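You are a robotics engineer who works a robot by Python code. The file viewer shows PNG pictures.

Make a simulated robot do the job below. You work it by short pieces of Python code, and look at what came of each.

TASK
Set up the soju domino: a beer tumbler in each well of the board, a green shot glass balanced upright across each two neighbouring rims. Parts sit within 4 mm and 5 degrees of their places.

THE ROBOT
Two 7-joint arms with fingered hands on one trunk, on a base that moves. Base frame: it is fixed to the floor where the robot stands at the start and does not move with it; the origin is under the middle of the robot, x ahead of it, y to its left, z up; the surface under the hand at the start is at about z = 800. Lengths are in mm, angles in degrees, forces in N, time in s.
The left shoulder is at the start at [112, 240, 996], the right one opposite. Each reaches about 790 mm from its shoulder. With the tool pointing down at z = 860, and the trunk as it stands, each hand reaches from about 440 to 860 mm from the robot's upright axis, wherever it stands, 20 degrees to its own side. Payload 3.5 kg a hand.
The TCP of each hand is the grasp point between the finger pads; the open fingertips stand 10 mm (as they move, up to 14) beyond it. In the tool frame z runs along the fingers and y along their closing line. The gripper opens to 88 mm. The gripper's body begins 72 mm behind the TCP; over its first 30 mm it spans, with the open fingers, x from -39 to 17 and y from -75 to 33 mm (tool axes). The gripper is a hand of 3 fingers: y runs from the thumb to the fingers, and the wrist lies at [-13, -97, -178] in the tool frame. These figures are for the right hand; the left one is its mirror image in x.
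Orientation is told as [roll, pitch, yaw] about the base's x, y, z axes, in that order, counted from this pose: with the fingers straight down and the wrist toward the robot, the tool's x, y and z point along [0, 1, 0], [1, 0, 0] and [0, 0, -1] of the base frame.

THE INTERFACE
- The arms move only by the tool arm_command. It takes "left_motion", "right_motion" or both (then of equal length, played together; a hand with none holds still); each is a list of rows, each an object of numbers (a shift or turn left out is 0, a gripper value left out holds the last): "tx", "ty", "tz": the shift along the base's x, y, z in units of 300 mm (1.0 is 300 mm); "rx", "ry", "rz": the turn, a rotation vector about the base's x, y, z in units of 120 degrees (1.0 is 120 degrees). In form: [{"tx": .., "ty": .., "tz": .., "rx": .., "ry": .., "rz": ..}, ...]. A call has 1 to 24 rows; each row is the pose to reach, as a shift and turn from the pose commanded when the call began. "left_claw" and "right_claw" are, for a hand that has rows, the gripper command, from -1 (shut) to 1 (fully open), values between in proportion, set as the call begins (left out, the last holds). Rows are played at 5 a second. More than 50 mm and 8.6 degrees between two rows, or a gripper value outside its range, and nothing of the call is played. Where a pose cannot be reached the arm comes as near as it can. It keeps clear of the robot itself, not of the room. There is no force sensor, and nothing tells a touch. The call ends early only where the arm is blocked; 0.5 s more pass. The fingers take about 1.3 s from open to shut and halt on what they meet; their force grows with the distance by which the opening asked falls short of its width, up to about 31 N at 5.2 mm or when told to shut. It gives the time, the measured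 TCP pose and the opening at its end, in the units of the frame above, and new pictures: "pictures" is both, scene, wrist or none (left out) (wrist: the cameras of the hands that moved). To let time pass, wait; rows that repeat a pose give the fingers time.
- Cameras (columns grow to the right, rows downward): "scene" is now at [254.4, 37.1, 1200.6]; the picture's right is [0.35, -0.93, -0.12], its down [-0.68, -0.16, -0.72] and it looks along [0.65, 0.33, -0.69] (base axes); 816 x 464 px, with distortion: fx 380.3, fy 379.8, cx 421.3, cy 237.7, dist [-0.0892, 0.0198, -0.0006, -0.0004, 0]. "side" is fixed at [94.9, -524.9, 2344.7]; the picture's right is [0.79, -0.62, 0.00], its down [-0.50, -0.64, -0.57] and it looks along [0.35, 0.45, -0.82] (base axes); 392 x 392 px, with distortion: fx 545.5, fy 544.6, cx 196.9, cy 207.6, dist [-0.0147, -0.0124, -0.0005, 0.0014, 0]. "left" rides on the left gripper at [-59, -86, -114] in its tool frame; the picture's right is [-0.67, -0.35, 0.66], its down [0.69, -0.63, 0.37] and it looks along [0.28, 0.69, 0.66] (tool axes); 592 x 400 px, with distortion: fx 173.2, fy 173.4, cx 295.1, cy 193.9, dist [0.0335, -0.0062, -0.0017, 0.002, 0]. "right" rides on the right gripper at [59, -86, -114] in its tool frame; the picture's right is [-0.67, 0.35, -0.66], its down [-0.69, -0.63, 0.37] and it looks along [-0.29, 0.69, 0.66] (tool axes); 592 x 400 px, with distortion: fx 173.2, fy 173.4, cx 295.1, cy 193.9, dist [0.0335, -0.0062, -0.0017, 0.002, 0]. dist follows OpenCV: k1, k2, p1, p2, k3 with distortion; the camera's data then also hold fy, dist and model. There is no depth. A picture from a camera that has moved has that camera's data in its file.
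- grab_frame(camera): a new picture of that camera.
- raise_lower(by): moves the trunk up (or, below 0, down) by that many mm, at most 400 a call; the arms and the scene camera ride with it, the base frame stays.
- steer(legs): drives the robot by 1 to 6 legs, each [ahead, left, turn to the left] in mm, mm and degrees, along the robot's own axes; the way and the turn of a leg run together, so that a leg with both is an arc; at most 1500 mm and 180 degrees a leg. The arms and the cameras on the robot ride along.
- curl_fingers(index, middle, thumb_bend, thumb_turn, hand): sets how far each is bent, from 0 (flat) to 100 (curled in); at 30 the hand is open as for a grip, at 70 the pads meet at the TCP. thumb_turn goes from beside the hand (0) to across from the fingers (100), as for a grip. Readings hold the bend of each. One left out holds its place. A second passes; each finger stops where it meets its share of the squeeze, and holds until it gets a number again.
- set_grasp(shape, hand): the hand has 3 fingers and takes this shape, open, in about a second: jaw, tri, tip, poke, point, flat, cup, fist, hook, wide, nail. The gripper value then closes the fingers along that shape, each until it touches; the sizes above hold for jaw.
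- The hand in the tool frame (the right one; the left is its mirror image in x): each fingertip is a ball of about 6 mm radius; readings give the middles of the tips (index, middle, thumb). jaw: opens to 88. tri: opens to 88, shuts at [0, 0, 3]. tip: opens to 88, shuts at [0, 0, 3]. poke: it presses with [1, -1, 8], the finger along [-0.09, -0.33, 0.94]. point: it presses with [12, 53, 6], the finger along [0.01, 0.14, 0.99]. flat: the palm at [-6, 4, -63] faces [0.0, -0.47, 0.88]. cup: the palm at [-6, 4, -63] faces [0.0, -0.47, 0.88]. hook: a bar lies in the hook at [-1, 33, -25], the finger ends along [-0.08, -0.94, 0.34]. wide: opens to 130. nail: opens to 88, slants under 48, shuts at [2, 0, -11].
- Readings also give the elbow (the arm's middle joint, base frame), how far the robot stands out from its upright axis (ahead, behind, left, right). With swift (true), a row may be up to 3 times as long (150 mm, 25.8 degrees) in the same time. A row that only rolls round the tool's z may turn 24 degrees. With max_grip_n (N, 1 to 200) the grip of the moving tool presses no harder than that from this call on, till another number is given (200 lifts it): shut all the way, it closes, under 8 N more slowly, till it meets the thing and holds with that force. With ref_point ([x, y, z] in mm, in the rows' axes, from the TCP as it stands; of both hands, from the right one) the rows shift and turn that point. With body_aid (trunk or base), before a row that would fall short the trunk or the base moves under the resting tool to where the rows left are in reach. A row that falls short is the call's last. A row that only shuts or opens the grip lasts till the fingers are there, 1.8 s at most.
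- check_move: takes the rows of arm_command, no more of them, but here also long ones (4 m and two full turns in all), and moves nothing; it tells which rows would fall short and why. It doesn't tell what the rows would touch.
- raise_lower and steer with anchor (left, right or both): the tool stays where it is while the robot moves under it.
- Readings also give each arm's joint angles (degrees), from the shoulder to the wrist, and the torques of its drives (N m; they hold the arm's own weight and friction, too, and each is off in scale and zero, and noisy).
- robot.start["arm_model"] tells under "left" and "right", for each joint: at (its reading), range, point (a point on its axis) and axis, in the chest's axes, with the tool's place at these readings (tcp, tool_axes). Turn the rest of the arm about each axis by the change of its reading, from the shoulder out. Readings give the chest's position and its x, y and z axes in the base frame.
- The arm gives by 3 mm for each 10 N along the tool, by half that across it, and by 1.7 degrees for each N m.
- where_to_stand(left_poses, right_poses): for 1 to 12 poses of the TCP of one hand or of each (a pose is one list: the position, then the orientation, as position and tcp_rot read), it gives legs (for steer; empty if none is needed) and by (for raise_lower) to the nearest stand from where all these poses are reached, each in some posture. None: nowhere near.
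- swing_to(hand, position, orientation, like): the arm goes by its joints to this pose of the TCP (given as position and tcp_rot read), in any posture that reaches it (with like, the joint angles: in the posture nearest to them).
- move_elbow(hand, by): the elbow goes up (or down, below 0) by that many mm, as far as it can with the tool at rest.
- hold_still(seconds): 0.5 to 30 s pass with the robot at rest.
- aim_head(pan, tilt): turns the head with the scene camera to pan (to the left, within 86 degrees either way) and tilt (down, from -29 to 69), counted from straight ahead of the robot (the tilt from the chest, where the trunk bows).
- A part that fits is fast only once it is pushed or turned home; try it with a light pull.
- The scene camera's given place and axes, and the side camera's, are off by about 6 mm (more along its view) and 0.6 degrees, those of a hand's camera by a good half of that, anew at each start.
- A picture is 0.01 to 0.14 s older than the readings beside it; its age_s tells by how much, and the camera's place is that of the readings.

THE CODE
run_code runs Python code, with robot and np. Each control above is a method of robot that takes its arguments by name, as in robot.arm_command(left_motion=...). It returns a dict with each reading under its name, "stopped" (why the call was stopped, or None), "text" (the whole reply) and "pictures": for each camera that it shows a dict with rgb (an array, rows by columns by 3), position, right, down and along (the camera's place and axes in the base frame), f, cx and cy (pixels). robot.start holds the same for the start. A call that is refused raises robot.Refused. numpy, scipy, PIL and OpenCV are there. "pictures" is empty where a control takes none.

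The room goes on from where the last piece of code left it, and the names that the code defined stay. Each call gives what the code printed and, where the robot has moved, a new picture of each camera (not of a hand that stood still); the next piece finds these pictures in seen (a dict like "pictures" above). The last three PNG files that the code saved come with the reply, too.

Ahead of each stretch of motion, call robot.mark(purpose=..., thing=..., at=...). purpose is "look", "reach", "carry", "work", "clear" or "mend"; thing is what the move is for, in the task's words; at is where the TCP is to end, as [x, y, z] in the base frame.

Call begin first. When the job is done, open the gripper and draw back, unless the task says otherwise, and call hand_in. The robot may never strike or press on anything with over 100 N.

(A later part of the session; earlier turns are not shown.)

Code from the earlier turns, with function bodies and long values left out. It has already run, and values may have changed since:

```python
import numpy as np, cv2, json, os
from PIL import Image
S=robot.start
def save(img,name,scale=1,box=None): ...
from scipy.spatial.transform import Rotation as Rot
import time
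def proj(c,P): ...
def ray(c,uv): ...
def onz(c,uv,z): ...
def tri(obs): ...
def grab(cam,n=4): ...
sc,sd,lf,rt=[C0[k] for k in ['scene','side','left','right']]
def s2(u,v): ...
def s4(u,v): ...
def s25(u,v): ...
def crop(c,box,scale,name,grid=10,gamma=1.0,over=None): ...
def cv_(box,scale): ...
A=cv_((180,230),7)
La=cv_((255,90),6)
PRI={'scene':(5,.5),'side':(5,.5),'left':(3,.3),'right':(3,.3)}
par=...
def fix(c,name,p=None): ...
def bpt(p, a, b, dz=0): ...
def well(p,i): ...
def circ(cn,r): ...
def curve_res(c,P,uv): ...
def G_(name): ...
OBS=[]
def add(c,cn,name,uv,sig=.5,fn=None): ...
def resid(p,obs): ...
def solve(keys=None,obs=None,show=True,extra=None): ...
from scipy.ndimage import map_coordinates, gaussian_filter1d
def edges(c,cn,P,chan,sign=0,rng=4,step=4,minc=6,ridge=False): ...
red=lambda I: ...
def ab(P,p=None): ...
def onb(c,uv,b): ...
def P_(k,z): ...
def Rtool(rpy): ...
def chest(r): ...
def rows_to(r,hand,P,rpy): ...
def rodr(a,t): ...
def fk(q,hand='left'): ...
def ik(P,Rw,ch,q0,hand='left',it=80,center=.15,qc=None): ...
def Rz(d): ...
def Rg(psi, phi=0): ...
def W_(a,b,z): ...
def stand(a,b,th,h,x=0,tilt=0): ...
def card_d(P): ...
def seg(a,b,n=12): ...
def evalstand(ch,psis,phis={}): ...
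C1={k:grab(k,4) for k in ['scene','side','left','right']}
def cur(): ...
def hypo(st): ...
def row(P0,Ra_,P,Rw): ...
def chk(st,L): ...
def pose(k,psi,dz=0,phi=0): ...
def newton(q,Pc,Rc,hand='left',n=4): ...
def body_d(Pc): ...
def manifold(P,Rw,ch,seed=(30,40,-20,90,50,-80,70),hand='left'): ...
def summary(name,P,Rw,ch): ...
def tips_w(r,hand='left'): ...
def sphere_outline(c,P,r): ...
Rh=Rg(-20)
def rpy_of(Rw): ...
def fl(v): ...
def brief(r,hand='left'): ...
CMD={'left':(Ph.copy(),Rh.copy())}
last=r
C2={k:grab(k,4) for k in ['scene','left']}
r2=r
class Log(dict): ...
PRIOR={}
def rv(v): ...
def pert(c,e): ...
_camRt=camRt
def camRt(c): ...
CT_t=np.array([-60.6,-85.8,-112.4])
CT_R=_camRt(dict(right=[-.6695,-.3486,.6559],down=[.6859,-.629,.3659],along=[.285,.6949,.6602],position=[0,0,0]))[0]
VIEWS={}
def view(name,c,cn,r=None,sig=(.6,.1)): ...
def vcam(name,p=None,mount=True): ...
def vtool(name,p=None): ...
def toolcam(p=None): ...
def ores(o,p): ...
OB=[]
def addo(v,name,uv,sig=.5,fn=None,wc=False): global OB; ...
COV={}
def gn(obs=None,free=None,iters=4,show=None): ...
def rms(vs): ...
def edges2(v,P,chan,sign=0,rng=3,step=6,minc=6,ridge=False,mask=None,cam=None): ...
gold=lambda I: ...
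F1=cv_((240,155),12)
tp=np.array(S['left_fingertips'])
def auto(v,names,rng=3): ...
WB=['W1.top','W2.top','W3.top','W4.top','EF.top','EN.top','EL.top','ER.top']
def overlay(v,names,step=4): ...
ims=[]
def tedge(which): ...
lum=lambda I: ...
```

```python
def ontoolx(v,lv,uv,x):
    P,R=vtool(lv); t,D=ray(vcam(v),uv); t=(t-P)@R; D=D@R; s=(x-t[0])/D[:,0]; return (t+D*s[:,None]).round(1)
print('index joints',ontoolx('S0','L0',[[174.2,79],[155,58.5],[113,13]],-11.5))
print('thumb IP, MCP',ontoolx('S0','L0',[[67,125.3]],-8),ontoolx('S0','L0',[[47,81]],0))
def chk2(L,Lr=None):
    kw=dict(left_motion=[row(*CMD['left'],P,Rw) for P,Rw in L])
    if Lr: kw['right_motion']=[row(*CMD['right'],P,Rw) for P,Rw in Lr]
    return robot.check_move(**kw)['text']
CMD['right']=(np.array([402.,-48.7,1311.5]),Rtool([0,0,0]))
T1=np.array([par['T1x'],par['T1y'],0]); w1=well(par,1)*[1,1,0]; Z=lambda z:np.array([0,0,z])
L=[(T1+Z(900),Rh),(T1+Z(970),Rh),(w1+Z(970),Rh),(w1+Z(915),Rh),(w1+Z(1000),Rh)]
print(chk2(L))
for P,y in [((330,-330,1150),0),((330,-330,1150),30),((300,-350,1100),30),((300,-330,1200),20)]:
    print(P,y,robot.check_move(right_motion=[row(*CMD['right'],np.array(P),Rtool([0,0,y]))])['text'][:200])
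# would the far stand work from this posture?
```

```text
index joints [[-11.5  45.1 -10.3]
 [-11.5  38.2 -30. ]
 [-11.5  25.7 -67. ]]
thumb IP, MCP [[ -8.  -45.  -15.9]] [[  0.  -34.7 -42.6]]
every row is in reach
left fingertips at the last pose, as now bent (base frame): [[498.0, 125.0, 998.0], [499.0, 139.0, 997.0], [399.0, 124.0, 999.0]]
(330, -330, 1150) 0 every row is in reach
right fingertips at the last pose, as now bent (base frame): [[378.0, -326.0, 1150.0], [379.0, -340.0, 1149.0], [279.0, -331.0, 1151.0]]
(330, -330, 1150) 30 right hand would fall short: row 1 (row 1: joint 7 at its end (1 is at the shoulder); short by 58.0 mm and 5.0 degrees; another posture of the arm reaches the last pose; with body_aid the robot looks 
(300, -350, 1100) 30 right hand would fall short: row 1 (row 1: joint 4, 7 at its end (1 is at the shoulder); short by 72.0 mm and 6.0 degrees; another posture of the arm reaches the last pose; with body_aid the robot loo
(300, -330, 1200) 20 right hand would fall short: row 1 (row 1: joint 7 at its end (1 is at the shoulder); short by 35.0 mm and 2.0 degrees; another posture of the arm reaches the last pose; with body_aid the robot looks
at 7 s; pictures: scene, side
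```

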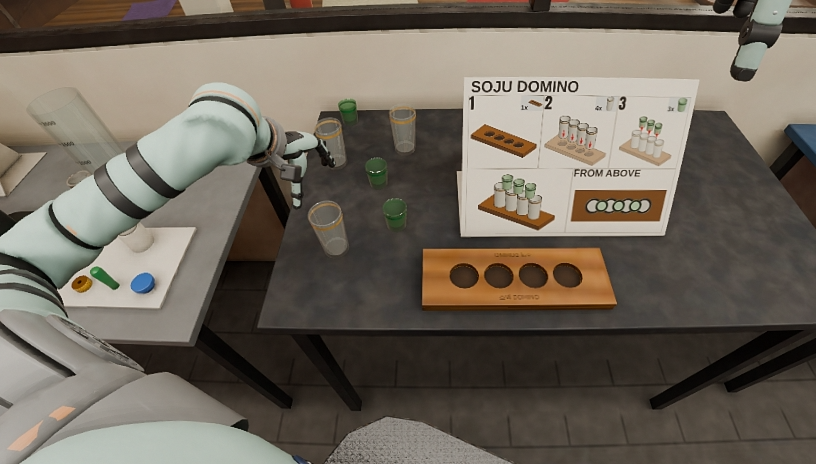

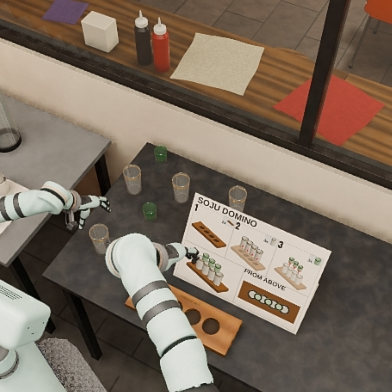

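```python
from scipy.spatial.transform import Slerp
def path(start,wps,n,blend=30,ease=(1,1)):
    # smooth path through waypoints [(P,R)], corners rounded, eased timing
    K=[start]+list(wps); Ps=np.array([k[0] for k in K],float)
    Rs=Rot.from_matrix([k[1] for k in K]); ang=np.degrees((Rs[1:]*Rs[:-1].inv()).magnitude())
    d=np.maximum(np.linalg.norm(np.diff(Ps,axis=0),axis=1),ang*5)+1e-6; s=np.r_[0,np.cumsum(d)]; Lt=s[-1]
    rvs=(Rs*Rs[0].inv()).as_rotvec(); X=np.c_[Ps,rvs]
    def at(u):
        for i in range(1,len(K)-1):
            b=min(blend,d[i-1]*.5,d[i]*.5)
            if abs(u-s[i])<b:
                t=(u-s[i]+b)/(2*b); A_=X[i]+(X[i-1]-X[i])*b/d[i-1]; B_=X[i]+(X[i+1]-X[i])*b/d[i]
                return (1-t)**2*A_+2*t*(1-t)*X[i]+t*t*B_
        return np.array([np.interp(u,s,X[:,j]) for j in range(6)])
    tt=np.linspace(0,1,400); ra=.3
    vel=np.ones_like(tt)
    if ease[0]: vel*=np.sin(np.clip(tt/ra,0,1)*np.pi/2)**1.5
    if ease[1]: vel*=np.sin(np.clip((1-tt)/ra,0,1)*np.pi/2)**1.5
    cs=np.cumsum(vel); cs=(cs-cs[0])/(cs[-1]-cs[0])
    out=[]
    for k in range(1,n+1):
        x=at(np.interp(k/n,tt,cs)*Lt); out.append((x[:3],Rot.from_rotvec(x[3:]).as_matrix()@K[0][1]))
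    return out
def steps(start,L):
    K=[start]+L
    return max(np.linalg.norm(a[0]-b[0]) for a,b in zip(K,K[1:])),max(np.degrees(Rot.from_matrix(a[1]@b[1].T).magnitude()) for a,b in zip(K,K[1:]))
def claw(w): return float(np.clip(2*w/88-1,-1,1))
def play(L,Lr=None,w=None,grip=None,check=True):
    global last
    kw=dict(left_motion=[row(*CMD['left'],P,Rw) for P,Rw in L])
    if Lr: kw['right_motion']=[row(*CMD['right'],P,Rw) for P,Rw in Lr]
    if check:
        t=robot.check_move(**kw)['text']
        if 'short' in t: print('NOT PLAYED:',t); return None
    if w is not None: kw['left_claw']=claw(w)
    if grip is not None: kw['max_grip_n']=grip
    r=robot.arm_command(**kw); last=r
    if r['stopped']: print('STOPPED',r['text'])
    CMD['left']=(L[-1][0].copy(),L[-1][1].copy())
    if Lr: CMD['right']=(Lr[-1][0].copy(),Lr[-1][1].copy())
    brief(r); print('  err',(np.array(r['left_position'])-CMD['left'][0]).round(1),np.degrees(Rot.from_matrix(Rtool(r['left_tcp_rot'])@CMD['left'][1].T).as_rotvec()).round(2),'step',np.round(steps(K0[0],L),1) if False else '')
    return r
Pg=T1+Z(901.5)-0.8*Rh[:,0]
L=path(CMD['left'],[(Pg+Z(40),Rh),(Pg,Rh)],10); Lr=path(CMD['right'],[(np.array([330.,-330,1170]),Rtool([0,0,0]))],10)
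print(steps(CMD['left'],L),steps(CMD['right'],Lr))
robot.mark(purpose='reach',thing='beer tumbler',at=fl(Pg))
r=play(L,Lr,w=77); brief(r,'right')
view('L3',grab('left',4),'left',r); view('S3',grab('scene',3),'scene')
crop(VIEWS['L3'],(240,150,420,320),7,'a.png',gamma=.7,over=overlay('L3',['T1.rim','T1.band','T1.base'],6))
```

```text
(np.float64(12.065393738159813), np.float64(0.0)) (np.float64(44.01587614913614), np.float64(0.0))
t 10.4 stopped None | [420.4, 385.3, 900.5] [-0.1, 0.0, 3.7] w 77.5 q [1.5, 56.9, -5.1, 116.2, 60.3, -77.6, 53.4] elbow [-586.2 -217.  1055.4] chest [-9.5, -0.1, 1225.6] tips [[-5.6, 43.8, 4.3], [8.8, 44.0, 2.7], [0.4, -44.8, 2.9]]
  err [-1.  -0.9 -1. ] [-0.1  -0.01  0.24] step 
t 10.4 stopped None | [328.7, -329.0, 1172.2] [-0.2, 0.0, 0.0] w 87.6 q [143.1, 123.3, -118.4, 143.9, -122.0, 88.4, -157.1] elbow [ 338.7 -652.4 1294.4] chest [-9.5, -0.1, 1225.6] tips [[5.6, 49.1, 1.9], [-9.7, 50.4, 3.1], [0.0, -49.9, 1.1]]
at 10 s; pictures: scene, right, left, side, a.png
```

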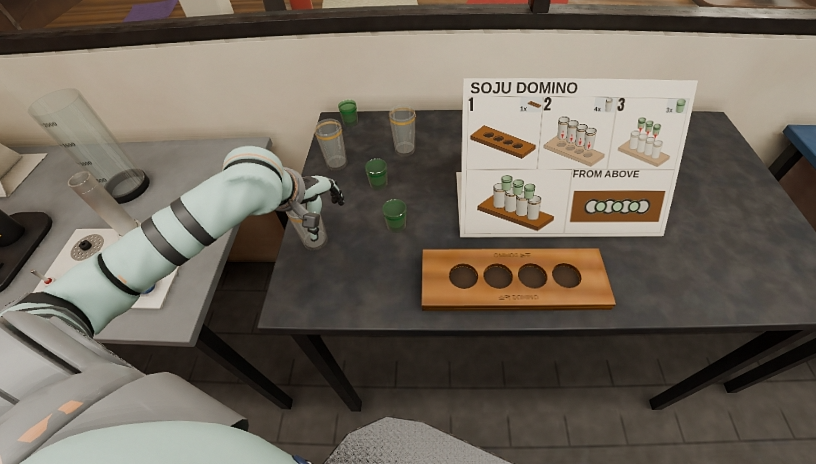

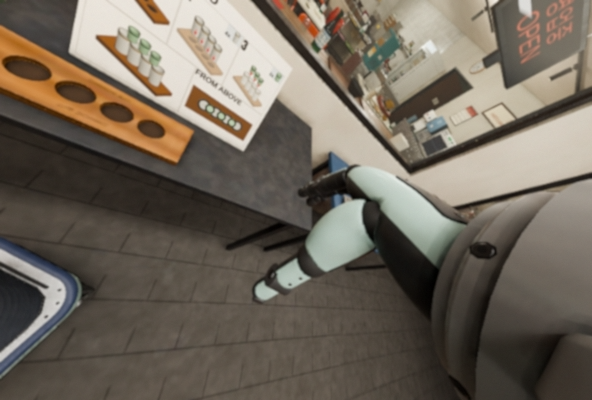

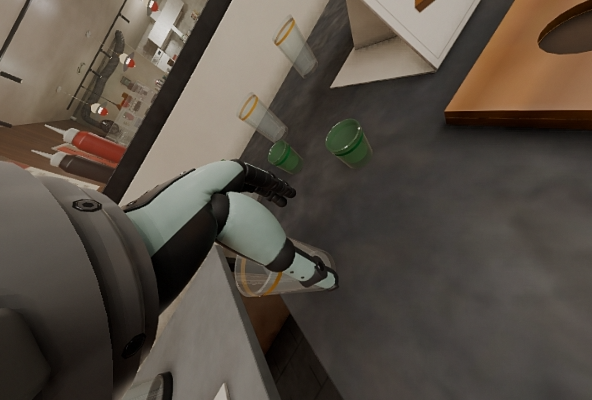

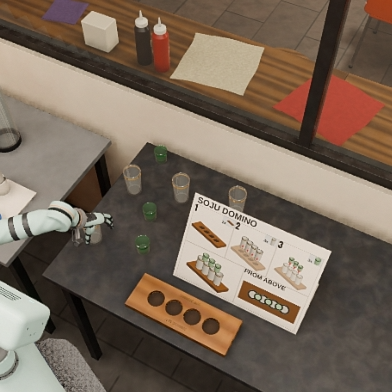

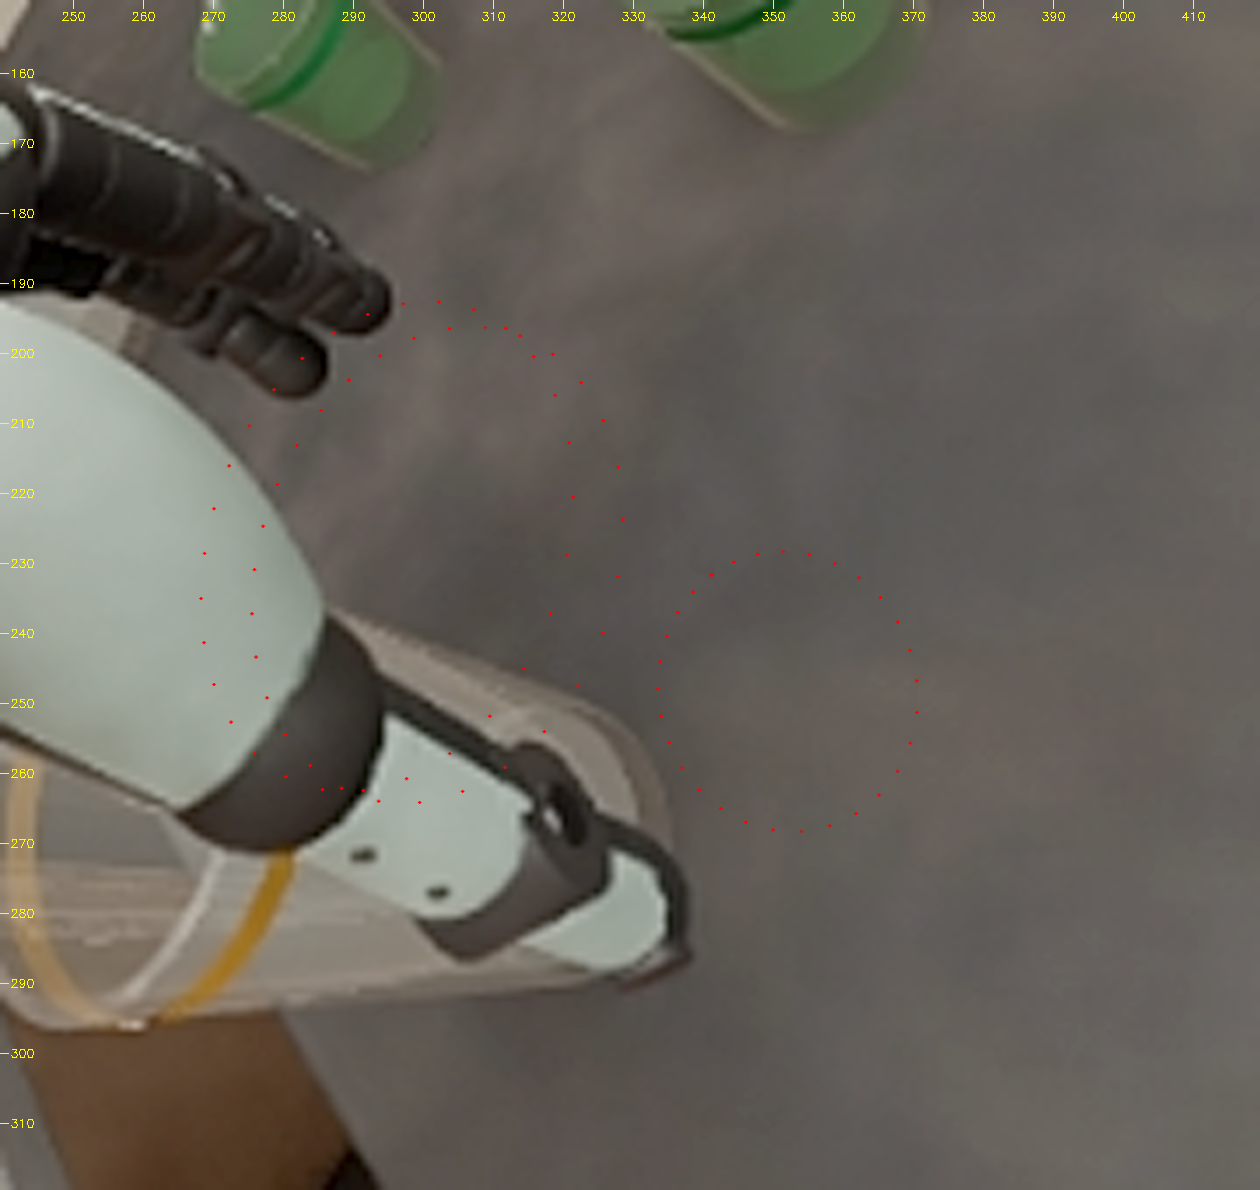

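```python
print(r['text'])
view('D3',grab('side',4),'side',sig=(.1,.01))
crop(VIEWS['L3'],(215,215,350,310),9,'a.png',gamma=.7)
crop(VIEWS['S3'],(260,165,360,265),10,'b.png',gamma=.7,over=overlay('S3',['T1.rim','T1.base'],12))
crop(VIEWS['D3'],(60,195,130,265),12,'c.png',gamma=.7,over=overlay('D3',['T1.rim','T1.base'],12))
```

```text
t: 10.4
left_position: [420.4, 385.3, 900.5]
left_tcp_rot: [-0.1, 0.0, 3.7]
left_gripper_width: 77.5
left_shape: jaw
left_bend: [35.0, 35.0, 34.0, 98.0]
left_fingertips: [[-5.6, 43.8, 4.3], [8.8, 44.0, 2.7], [0.4, -44.8, 2.9]]
left_joint angles: [1.5, 56.9, -5.1, 116.2, 60.3, -77.6, 53.4]
left_joint torques: [5.23, 7.64, 4.54, 3.36, -0.04, 0.2, 0.07]
left_elbow: [54.3, 491.3, 1055.4]
right_position: [328.7, -329.0, 1172.2]
right_tcp_rot: [-0.2, 0.0, 0.0]
right_gripper_width: 87.6
right_shape: jaw
right_bend: [30.0, 30.0, 30.0, 97.0]
right_fingertips: [[5.6, 49.1, 1.9], [-9.7, 50.4, 3.1], [0.0, -49.9, 1.1]]
right_joint angles: [143.1, 123.3, -118.4, 143.9, -122.0, 88.4, -157.1]
right_joint torques: [4.42, -5.73, 4.66, -1.7, -0.12, -0.25, -0.04]
right_elbow: [23.3, -530.5, 1294.4]
left joints allow a turn about the tool's z of: [270.0, -170.0]
right joints allow a turn about the tool's z of: [0.0, -10.0]
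trunk travel left (down, up): [-300.0, 155.0]
robot x, y, heading: [1.0, -0.4, -0.3]
stands out: [484.0, 230.0, 567.0, 600.0]
chest position: [-9.5, -0.1, 1225.6]
chest axes: [[0.9979, 0.0, -0.065], [0.0, 1.0, 0.0], [0.065, 0.0, 0.9979]]
head pan, tilt: [24.0, 49.9]
at 10 s; pictures: a.png, b.png, c.png
```

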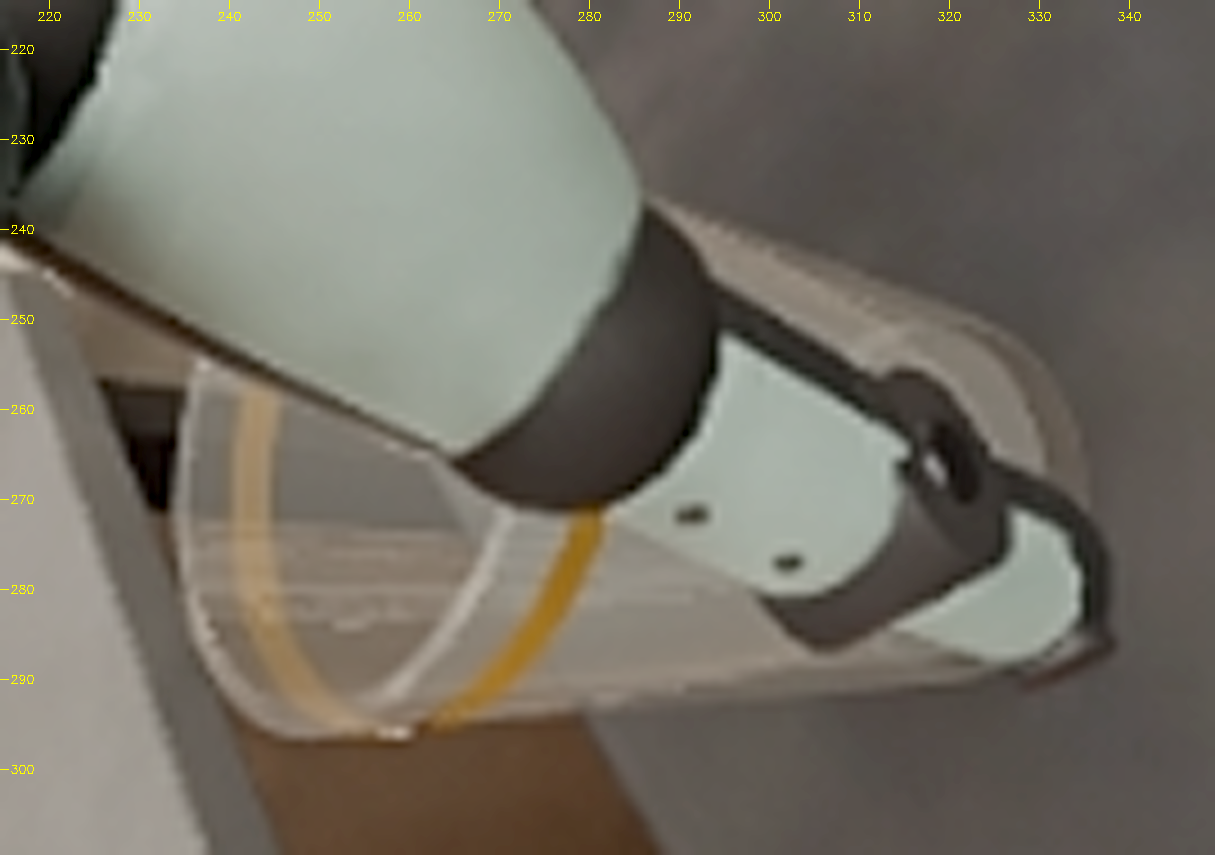

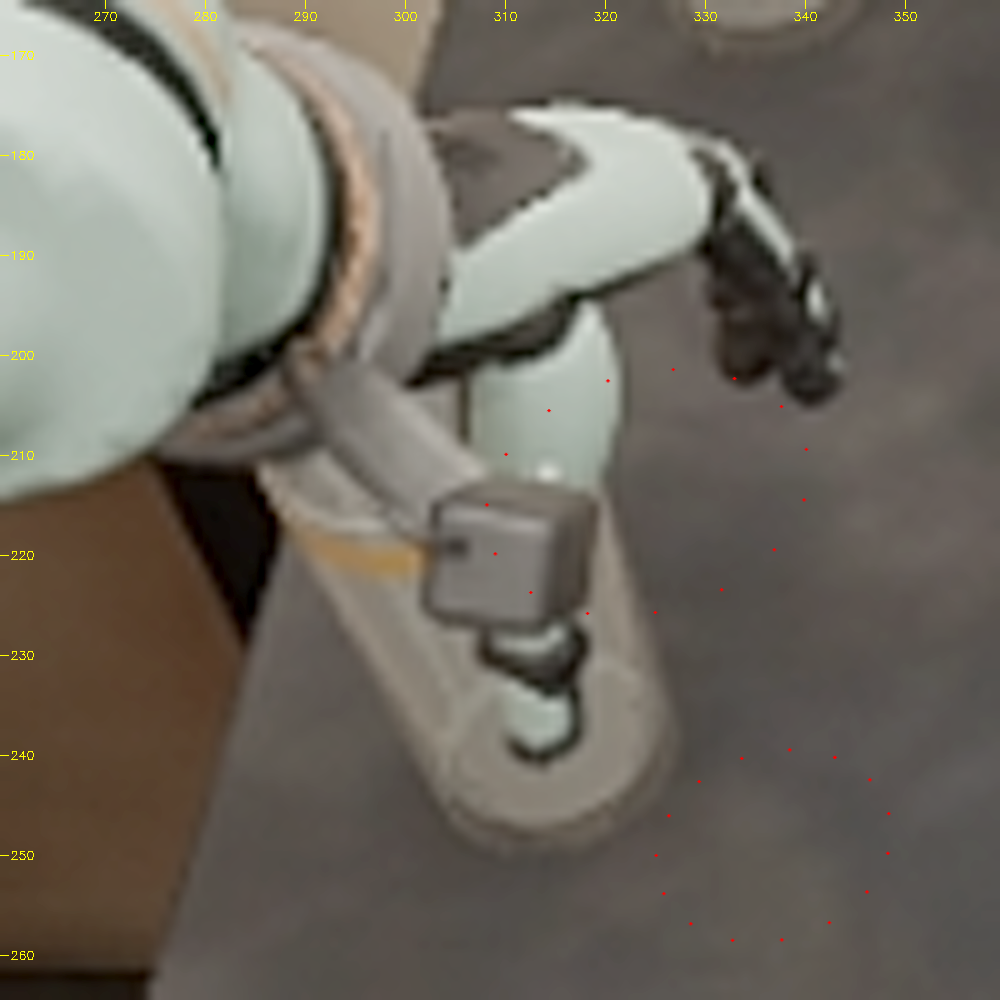

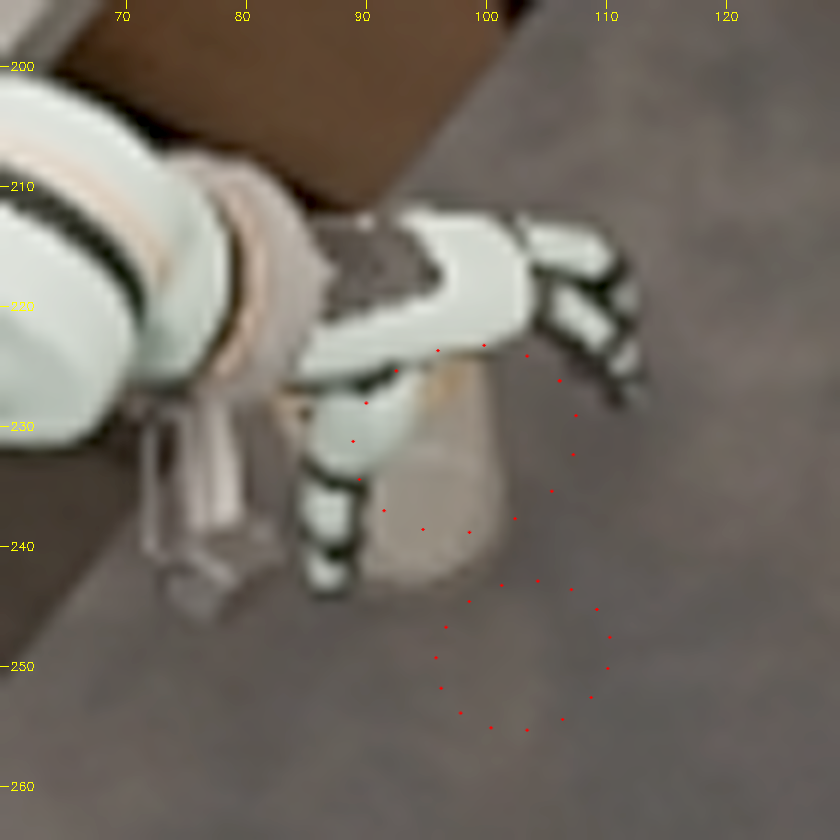

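```python
def axisR(ax_,ay_): return rv([ax_,ay_,0])
def free_t(k,w):
    # tumbler with free base centre and lean
    def f(p):
        z,r_={'rim':(p['H'],p['Rt']),'band':(p['hb'],p['rb']),'base':(0,p['Rb'])}[w]
        return circ((0,0,z),r_)@axisR(p[k+'ax'],p[k+'ay']).T+[p[k+'x'],p[k+'y'],p[k+'z']]
    return f
par.update(Tax=410.,Tay=430.,Taz=800.3,Taax=0.,Taay=0.)
E=cv_((215,215),9); Fb=cv_((260,165),10); Gc=cv_((60,195),12)
addo('L3','Ta.rim',E([203,370,185,450,185,560,210,635,260,715,395,733,405,680,470,600,505,520]),.6,free_t('Ta','rim'))
addo('L3','Ta.band',E([262,400,250,490,260,600,300,680,345,715,470,705,545,615,588,525]),.5,free_t('Ta','band'))
addo('L3','Ta.base',E([1010,335,1060,385,1088,455]),.6,free_t('Ta','base'))
addo('S3','Ta.band',Fb([300,535,350,555,405,560]),.5,free_t('Ta','band'))
addo('S3','Ta.base',Fb([678,735,660,795,605,840,540,855,485,845]),.6,free_t('Ta','base'))
addo('D3','Ta.base',Gc([508,510,480,565,425,587]),.7,free_t('Ta','base'))
for it,rng in enumerate([3,1.5]):
    auto('L3',['W1.top','EF.top','EL.top','T3.band','T4.band'],rng); auto('S3',WB+['T2.band','T3.band'],rng)
    gn(obs=[o for o in OB if o['v'] in('L3','S3','D3')],free=lambda k:k[:2]=='Ta' or k[:3] in('vL3','vS3'),iters=10,show=(lambda k:True) if it else None)
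rms(['L3','S3','D3'])
P,R=vtool('L3'); print(P, 'base in tool',(np.array([par['Tax'],par['Tay'],par['Taz']])-P)@R, ab([par['Tax'],par['Tay'],0]))
```

```text
cost 31 241 Taax -0.53±0.4; Taay -0.27±0.4; Tax 421.73±0.9; Tay 438.75±0.7; Taz 800.16±0.9; vL3_0 -0.17±0.4; vL3_1 -0.33±0.3; vL3_2 -0.52±0.3; vL3_3 0.02±0.1; vL3_4 0.08±0.1; vL3_5 -0.02±0.1; vS3_0 0.10±0.5; vS3_1 0.15±0.5; vS3_2 -0.02±0.4; vS3_3 -0.01±0.0; vS3_4 0.02±0.0; vS3_5 0.03±0.0
L3 Ta.rim 9 1.18 | L3 Ta.band 8 0.29 | L3 Ta.base 3 0.14 | S3 Ta.band 3 0.13 | S3 Ta.base 5 0.16 | D3 Ta.base 3 0.80 | L3 W1.top 8 0.18 | L3 EF.top 4 0.16 | L3 EL.top 7 0.16 | L3 T3.band 17 0.28 | L3 T4.band 14 0.32 | S3 W1.top 20 0.15 | S3 W2.top 20 0.09 | S3 W3.top 20 0.13 | S3 W4.top 20 0.10 | S3 EF.top 10 0.07 | S3 EN.top 10 0.09 | S3 EL.top 10 0.13 | S3 ER.top 10 0.13 | S3 T2.band 20 0.19 | S3 T3.band 20 0.13
[420.76243133 385.20946017 902.21515331] base in tool [ 53.59177414   4.49630668 101.93163537] [[-391.7   99.1    0. ]]
at 10 s; pictures: none, as the robot has not moved
```

```python
gn(obs=[o for o in OB if o['v'] in('L3','S3') and o['name']!='Ta.rim'],free=lambda k:k in('Tax','Tay') or k[:3] in('vL3','vS3'),iters=1)
par.update(Taax=0.,Taay=0.,Taz=par['zt'])
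gn(obs=[o for o in OB if o['v'] in('L3','S3') and o['name']!='Ta.rim'],free=lambda k:k in('Tax','Tay') or k[:3] in('vL3','vS3'),show=lambda k:k[0]=='T')
P,R=vtool('L3')
d=np.array([par['Tax'],par['Tay'],P[2]])-0.8*R[:,0]-P
Pg=CMD['left'][0]+d; print(d,Pg)
robot.mark(purpose='mend',thing='beer tumbler',at=fl(Pg))
r=play(path(CMD['left'],[(Pg,Rh)],5),w=86)
view('L4',grab('left',4),'left',r); view('S4',grab('scene',3),'scene')
def ov2(v,fns,step=6):
    c=vcam(v); return [(proj(c,f(par))[::step],(255,0,0)) for f in fns]+[(o['uv'],(0,255,255)) for o in OB if o['v']==v]
crop(VIEWS['L4'],(255,170,385,300),9,'a.png',gamma=.7,over=ov2('L4',[free_t('Ta',w) for w in('rim','band','base')]))
```

```text
cost 18 229 Tax 421.25±0.4; Tay 438.79±0.5
[4.33279597e-01 5.29004043e+01 2.06701150e-03] [421.83925808 439.05255969 901.50206701]
t 12.3 stopped None | [421.9, 438.0, 901.7] [0.0, 0.0, 3.5] w 84.9 q [-1.7, 60.8, -0.6, 109.7, 65.6, -69.9, 43.3] elbow [-601.5 -223.4 1073.2] chest [-9.6, 0.1, 1225.6] tips [[-5.2, 48.5, 3.2], [9.2, 49.2, 3.0], [-0.6, -48.8, 2.2]]
  err [ 0.1 -1.1  0.2] [0.   0.   0.04] step
at 12 s; pictures: scene, left, side, a.png
```

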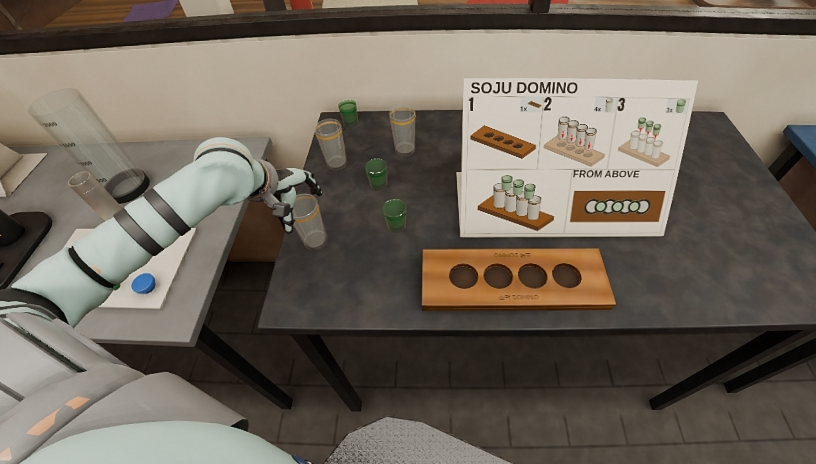

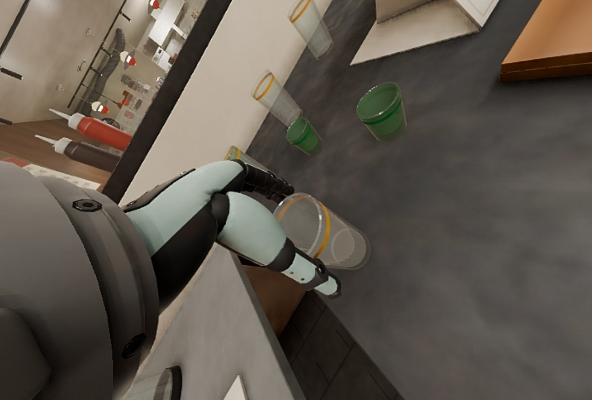

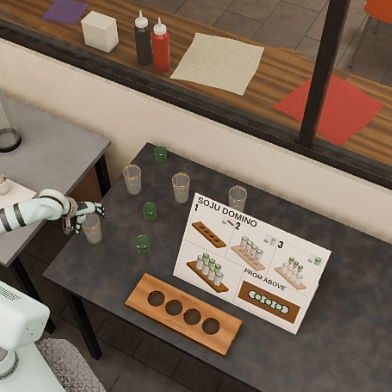

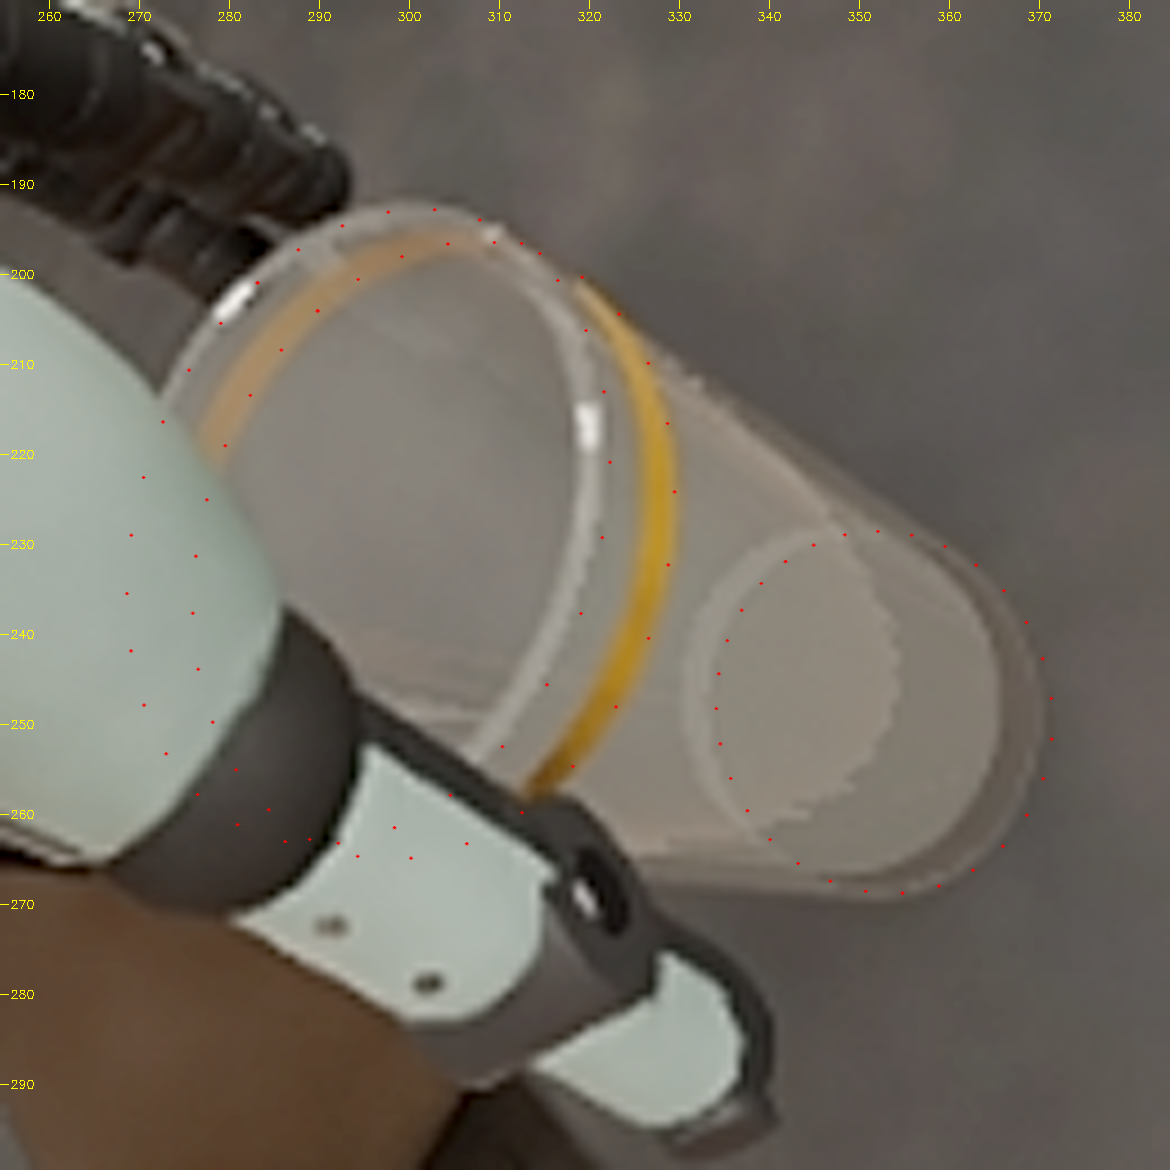

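```python
par.update(ri=21.5,hi=8.,Hr=110.3)
def tring(p,w): return {'rim':(p['H'],p['Rt']),'band':(p['hb'],p['rb']),'base':(0,p['Rb']),'floor':(p['hi'],p['ri'])}[w]
def free_t(k,w):
    def f(p):
        z,r_=tring(p,w)
        return circ((0,0,z),r_)@axisR(p[k+'ax'],p[k+'ay']).T+[p[k+'x'],p[k+'y'],p[k+'z']]
    return f
def up_t(k,w,zf=lambda p:p['zt']):
    def f(p):
        z,r_=tring(p,w); return circ((p[k+'x'],p[k+'y'],zf(p)+z),r_)
    return f
E=cv_((255,170),9)
for v in ['L3','S3','D3']:
    for o in OB:
        if o['v']==v and o['name'][:3]=='Ta.': o['fn']=up_t('Ta',o['name'][3:])
addo('L4','Ta.rim',E([176,385,232,300,300,245,400,210,490,234,555,300,588,425,580,540,540,650,485,740]),.5,up_t('Ta','rim'))
addo('L4','Ta.band',E([215,440,270,350,340,285,430,245,610,320,648,410,660,510,640,630,595,720,545,780]),.5,up_t('Ta','band'))
addo('L4','Ta.base',E([975,562,1025,625,1046,710,1025,810,965,875,890,900]),.6,up_t('Ta','base'))
addo('L4','Ta.floor',E([940,570,985,630,1001,710,985,785,940,845,870,875]),.5,up_t('Ta','floor'))
addo('S0','T1.floor',A([650,630,625,680,575,725,515,743,465,735]),.5,up_t('T1','floor'))
addo('S3','Ta.floor',Fb([660,740,635,790,590,820,535,830,480,815]),.5,up_t('Ta','floor'))
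addo('L3','Ta.floor',cv_((215,215),9)([975,335,1025,385,1045,450]),.5,up_t('Ta','floor'))
for it,rng in enumerate([3,1.5]):
    auto('L4',['EF.top','EL.top','T3.band','T4.band'],rng); auto('S4',WB+['T2.band','T3.band'],rng)
    gn(show=(lambda k:k[0] not in 'vcsG' or k[:3]=='vL4') if it else None)
rms(['L4'])
P,R=vtool('L4'); print(P,'base in tool',(np.array([par['Tax'],par['Tay'],par['zt']])-P)@R,'rim in tool',(np.array([par['Tax'],par['Tay'],par['zt']+par['H']])-P)@R)
crop(VIEWS['L4'],(255,170,385,300),9,'a.png',gamma=.7,over=ov2('L4',[up_t('Ta',w) for w in('rim','band','base','floor')]))
```

```text
cost 326 2036 H 109.98±0.5; L 340.20±0.6; Rb 24.39±0.3; Rt 28.95±0.1; T1x 421.46±0.6; T1y 387.31±0.5; T2x 639.88±0.8; T2y 524.84±0.7; T3x 748.92±0.8; T3y 393.10±0.8; T4x 862.49±1.1; T4y 233.58±1.0; Tax 421.38±0.6; Tay 439.30±0.6; W 120.11±0.2; bth 20.51±0.6; bx 486.89±0.9; by 40.34±0.7; byaw 23.43±0.1; bz 824.41±0.7; dw 9.28±0.4; h 55.43±0.7; hb 100.49±0.5; hi 8.01±0.9; left0 -1.19±0.4; left1 0.94±0.4; left2 1.60±0.6; left3 0.31±0.1; left4 0.17±0.1; left5 -0.01±0.1; pitch 63.03±0.1; rb 29.37±0.1; rbo 19.37±0.6; ri 22.27±0.4; right0 1.35±1.3; right1 -2.42±1.1; right2 -0.88±1.2; right3 0.06±0.1; right4 0.04±0.1; right5 0.17±0.1; rt 22.91±0.1; rtip 5.88±0.2; rw 26.57±0.1; taF 550.41±1.5; taL -465.22±0.7; taN -94.04±1.1; taY -0.07±0.1; vL4_0 0.74±0.4; vL4_1 0.07±0.4; vL4_2 -0.10±0.5; vL4_3 0.02±0.1; vL4_4 -0.02±0.1; vL4_5 -0.06±0.1; zt 800.71±0.8
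L4 Ta.rim 10 0.36 | L4 Ta.band 10 0.18 | L4 Ta.base 6 0.31 | L4 Ta.floor 6 0.22 | L4 T3.band 19 0.36 | L4 T4.band 9 0.26
[421.37605497 437.55573832 901.07534581] base in tool [  1.84899677   0.14212358 100.36680297] rim in tool [ 1.72951238  0.11560566 -9.61011926]
at 12 s; pictures: a.png
```

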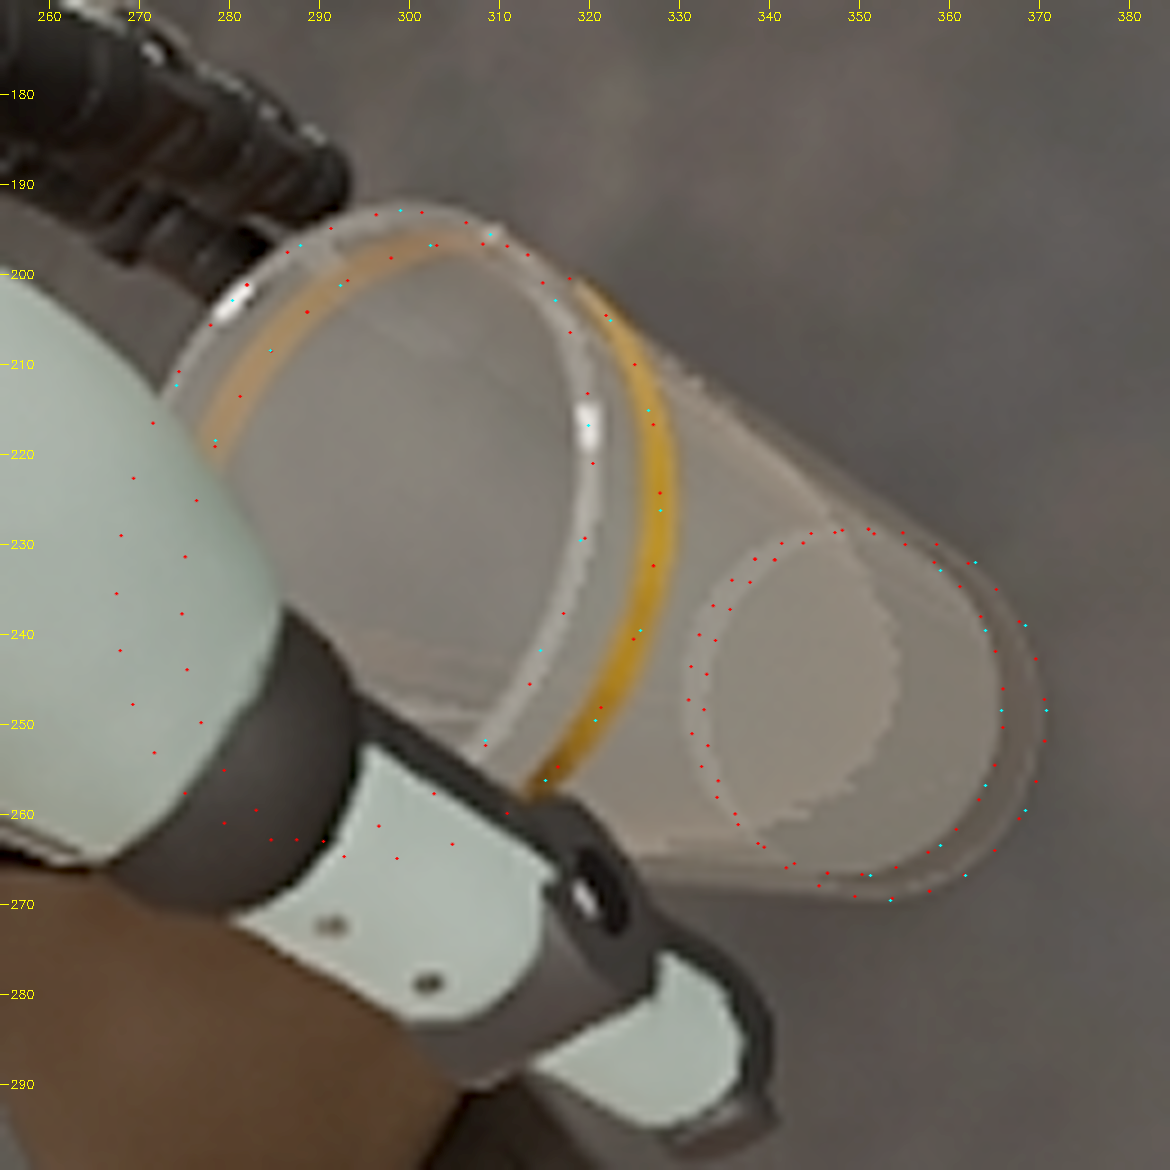

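```python
robot.mark(purpose='reach',thing='beer tumbler',at=fl(CMD['left'][0]))
r=play([CMD['left']],w=0,grip=7.5,check=False)
print(r['left_bend'])
view('L5',grab('left',4),'left',r)
crop(VIEWS['L5'],(255,170,385,300),9,'a.png',gamma=.7,over=ov2('L5',[up_t('Ta',w) for w in('rim','band','base','floor')]))
```

```text
t 14.0 stopped None | [421.9, 438.0, 901.6] [-0.1, 0.0, 3.8] w 54.0 q [-1.7, 60.8, -0.6, 109.7, 65.5, -69.9, 43.3] elbow [-601.  -224.1 1073.2] chest [-9.5, 0.1, 1225.6] tips [[-5.6, 30.3, 2.5], [9.5, 31.7, 3.8], [-0.5, -34.9, 2.8]]
  err [ 0.1 -1.1  0.1] [-0.1  -0.01  0.34] step 
[47.0, 46.0, 45.0, 99.0]
at 14 s; pictures: scene, left, side, a.png
```

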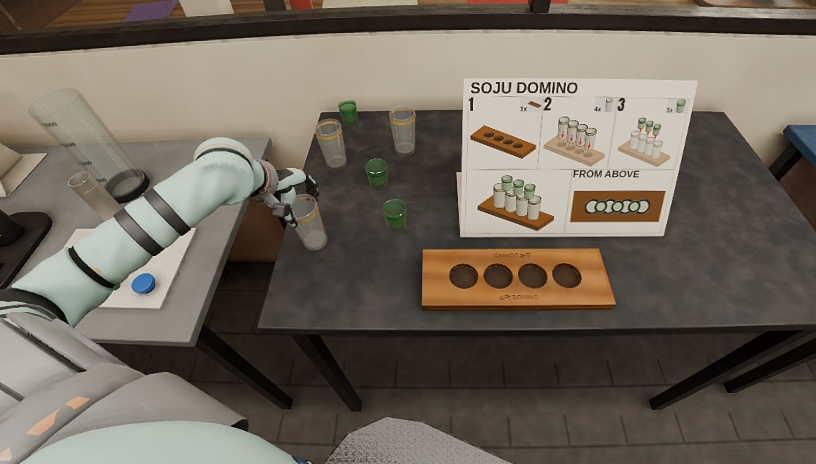

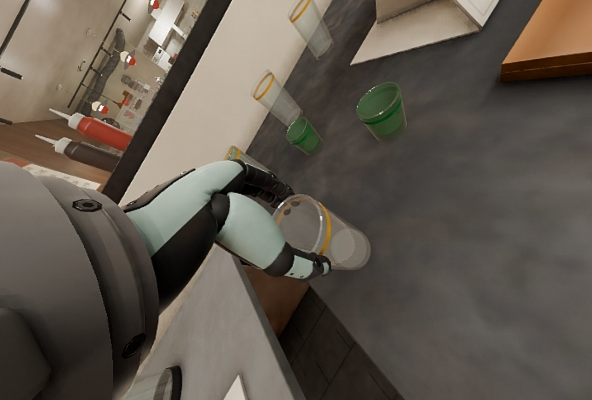

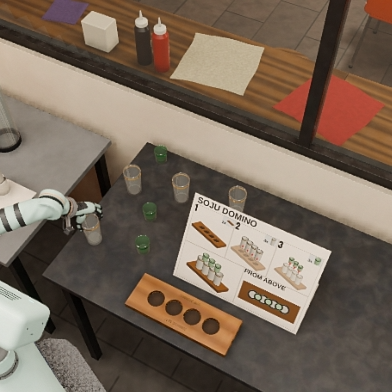

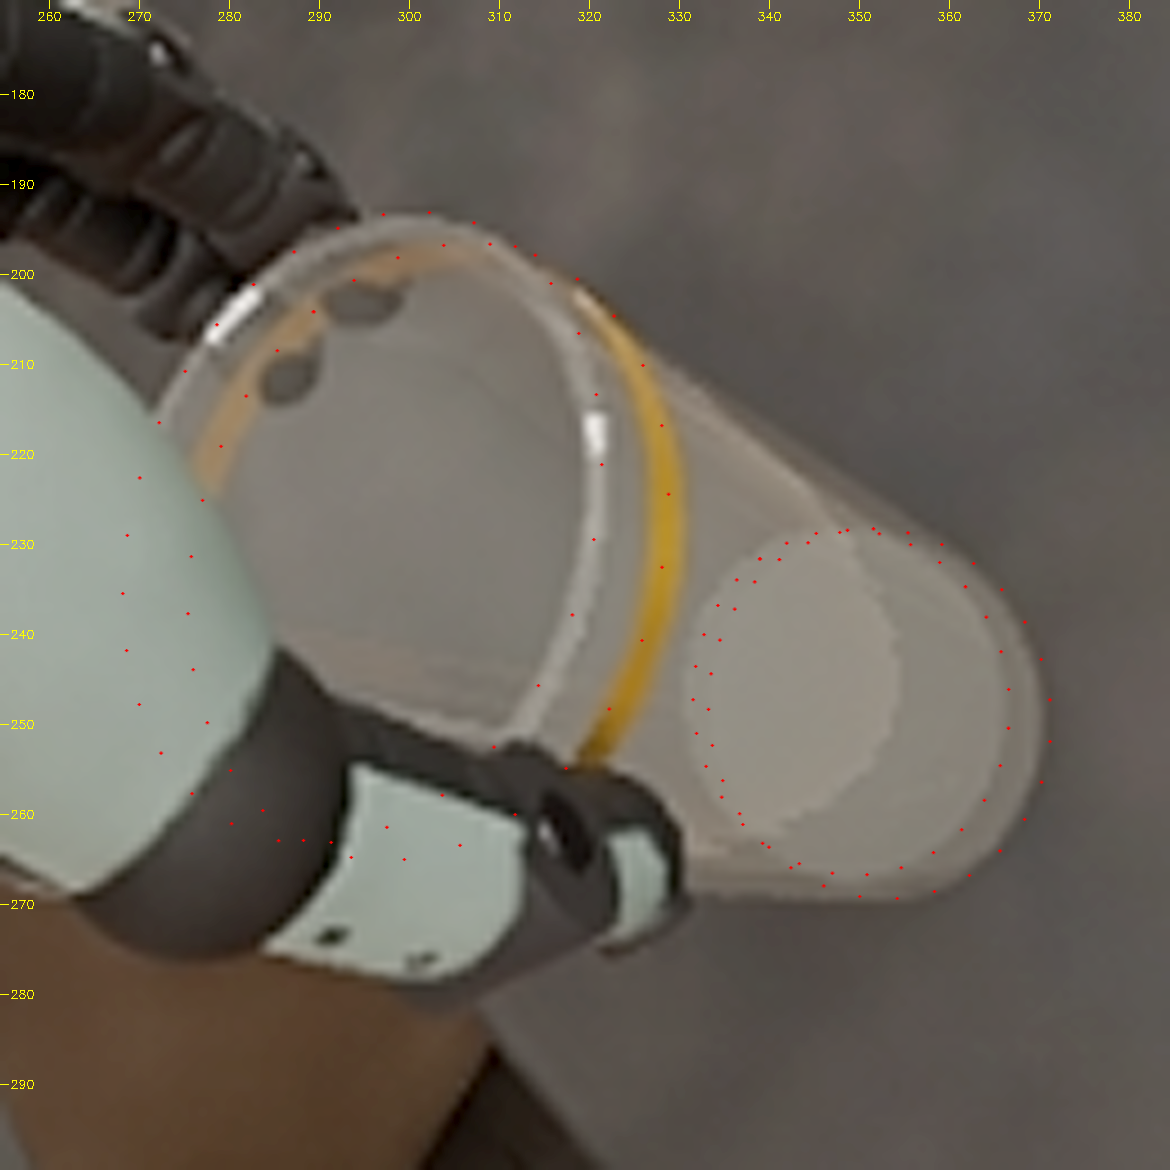

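```python
w1=well(par,1)*[1,1,0]
Pt=w1+Z(936)-Rh@np.array([1.8,0.3,0])
P0=CMD['left'][0]
L=path(CMD['left'],[(P0+Z(65),Rh),(Pt+Z(35),Rh),(Pt,Rh)],18,blend=45)
print(steps(CMD['left'],L))
robot.mark(purpose='carry',thing='beer tumbler',at=fl(w1+Z(915)))
r=play(L)
view('L6',grab('left',5),'left',r); view('S6',grab('scene',4),'scene')
crop(VIEWS['L6'],(255,150,415,310),8,'a.png',gamma=.8,over=overlay('L6',['W1.top','W2.top'],6))
crop(VIEWS['S6'],(400,190,520,320),9,'b.png',gamma=.8,over=overlay('S6',['W1.top','W2.top'],12))
```

```text
(np.float64(31.41683160436722), np.float64(0.0))
t 18.7 stopped None | [449.2, 125.0, 935.6] [-0.1, 0.0, 3.2] w 52.2 q [37.3, 35.2, -41.8, 119.9, 58.2, -118.1, 101.7] elbow [-416.2 -107.1 1024. ] chest [-7.8, -1.9, 1225.2] tips [[-5.6, 30.3, 2.5], [8.6, 30.9, 2.6], [-0.3, -33.4, 3.2]]
  err [ 0.1 -0.3 -0.4] [-0.1  -0.01 -0.26] step
at 19 s; pictures: scene, left, side, a.png, b.png
```

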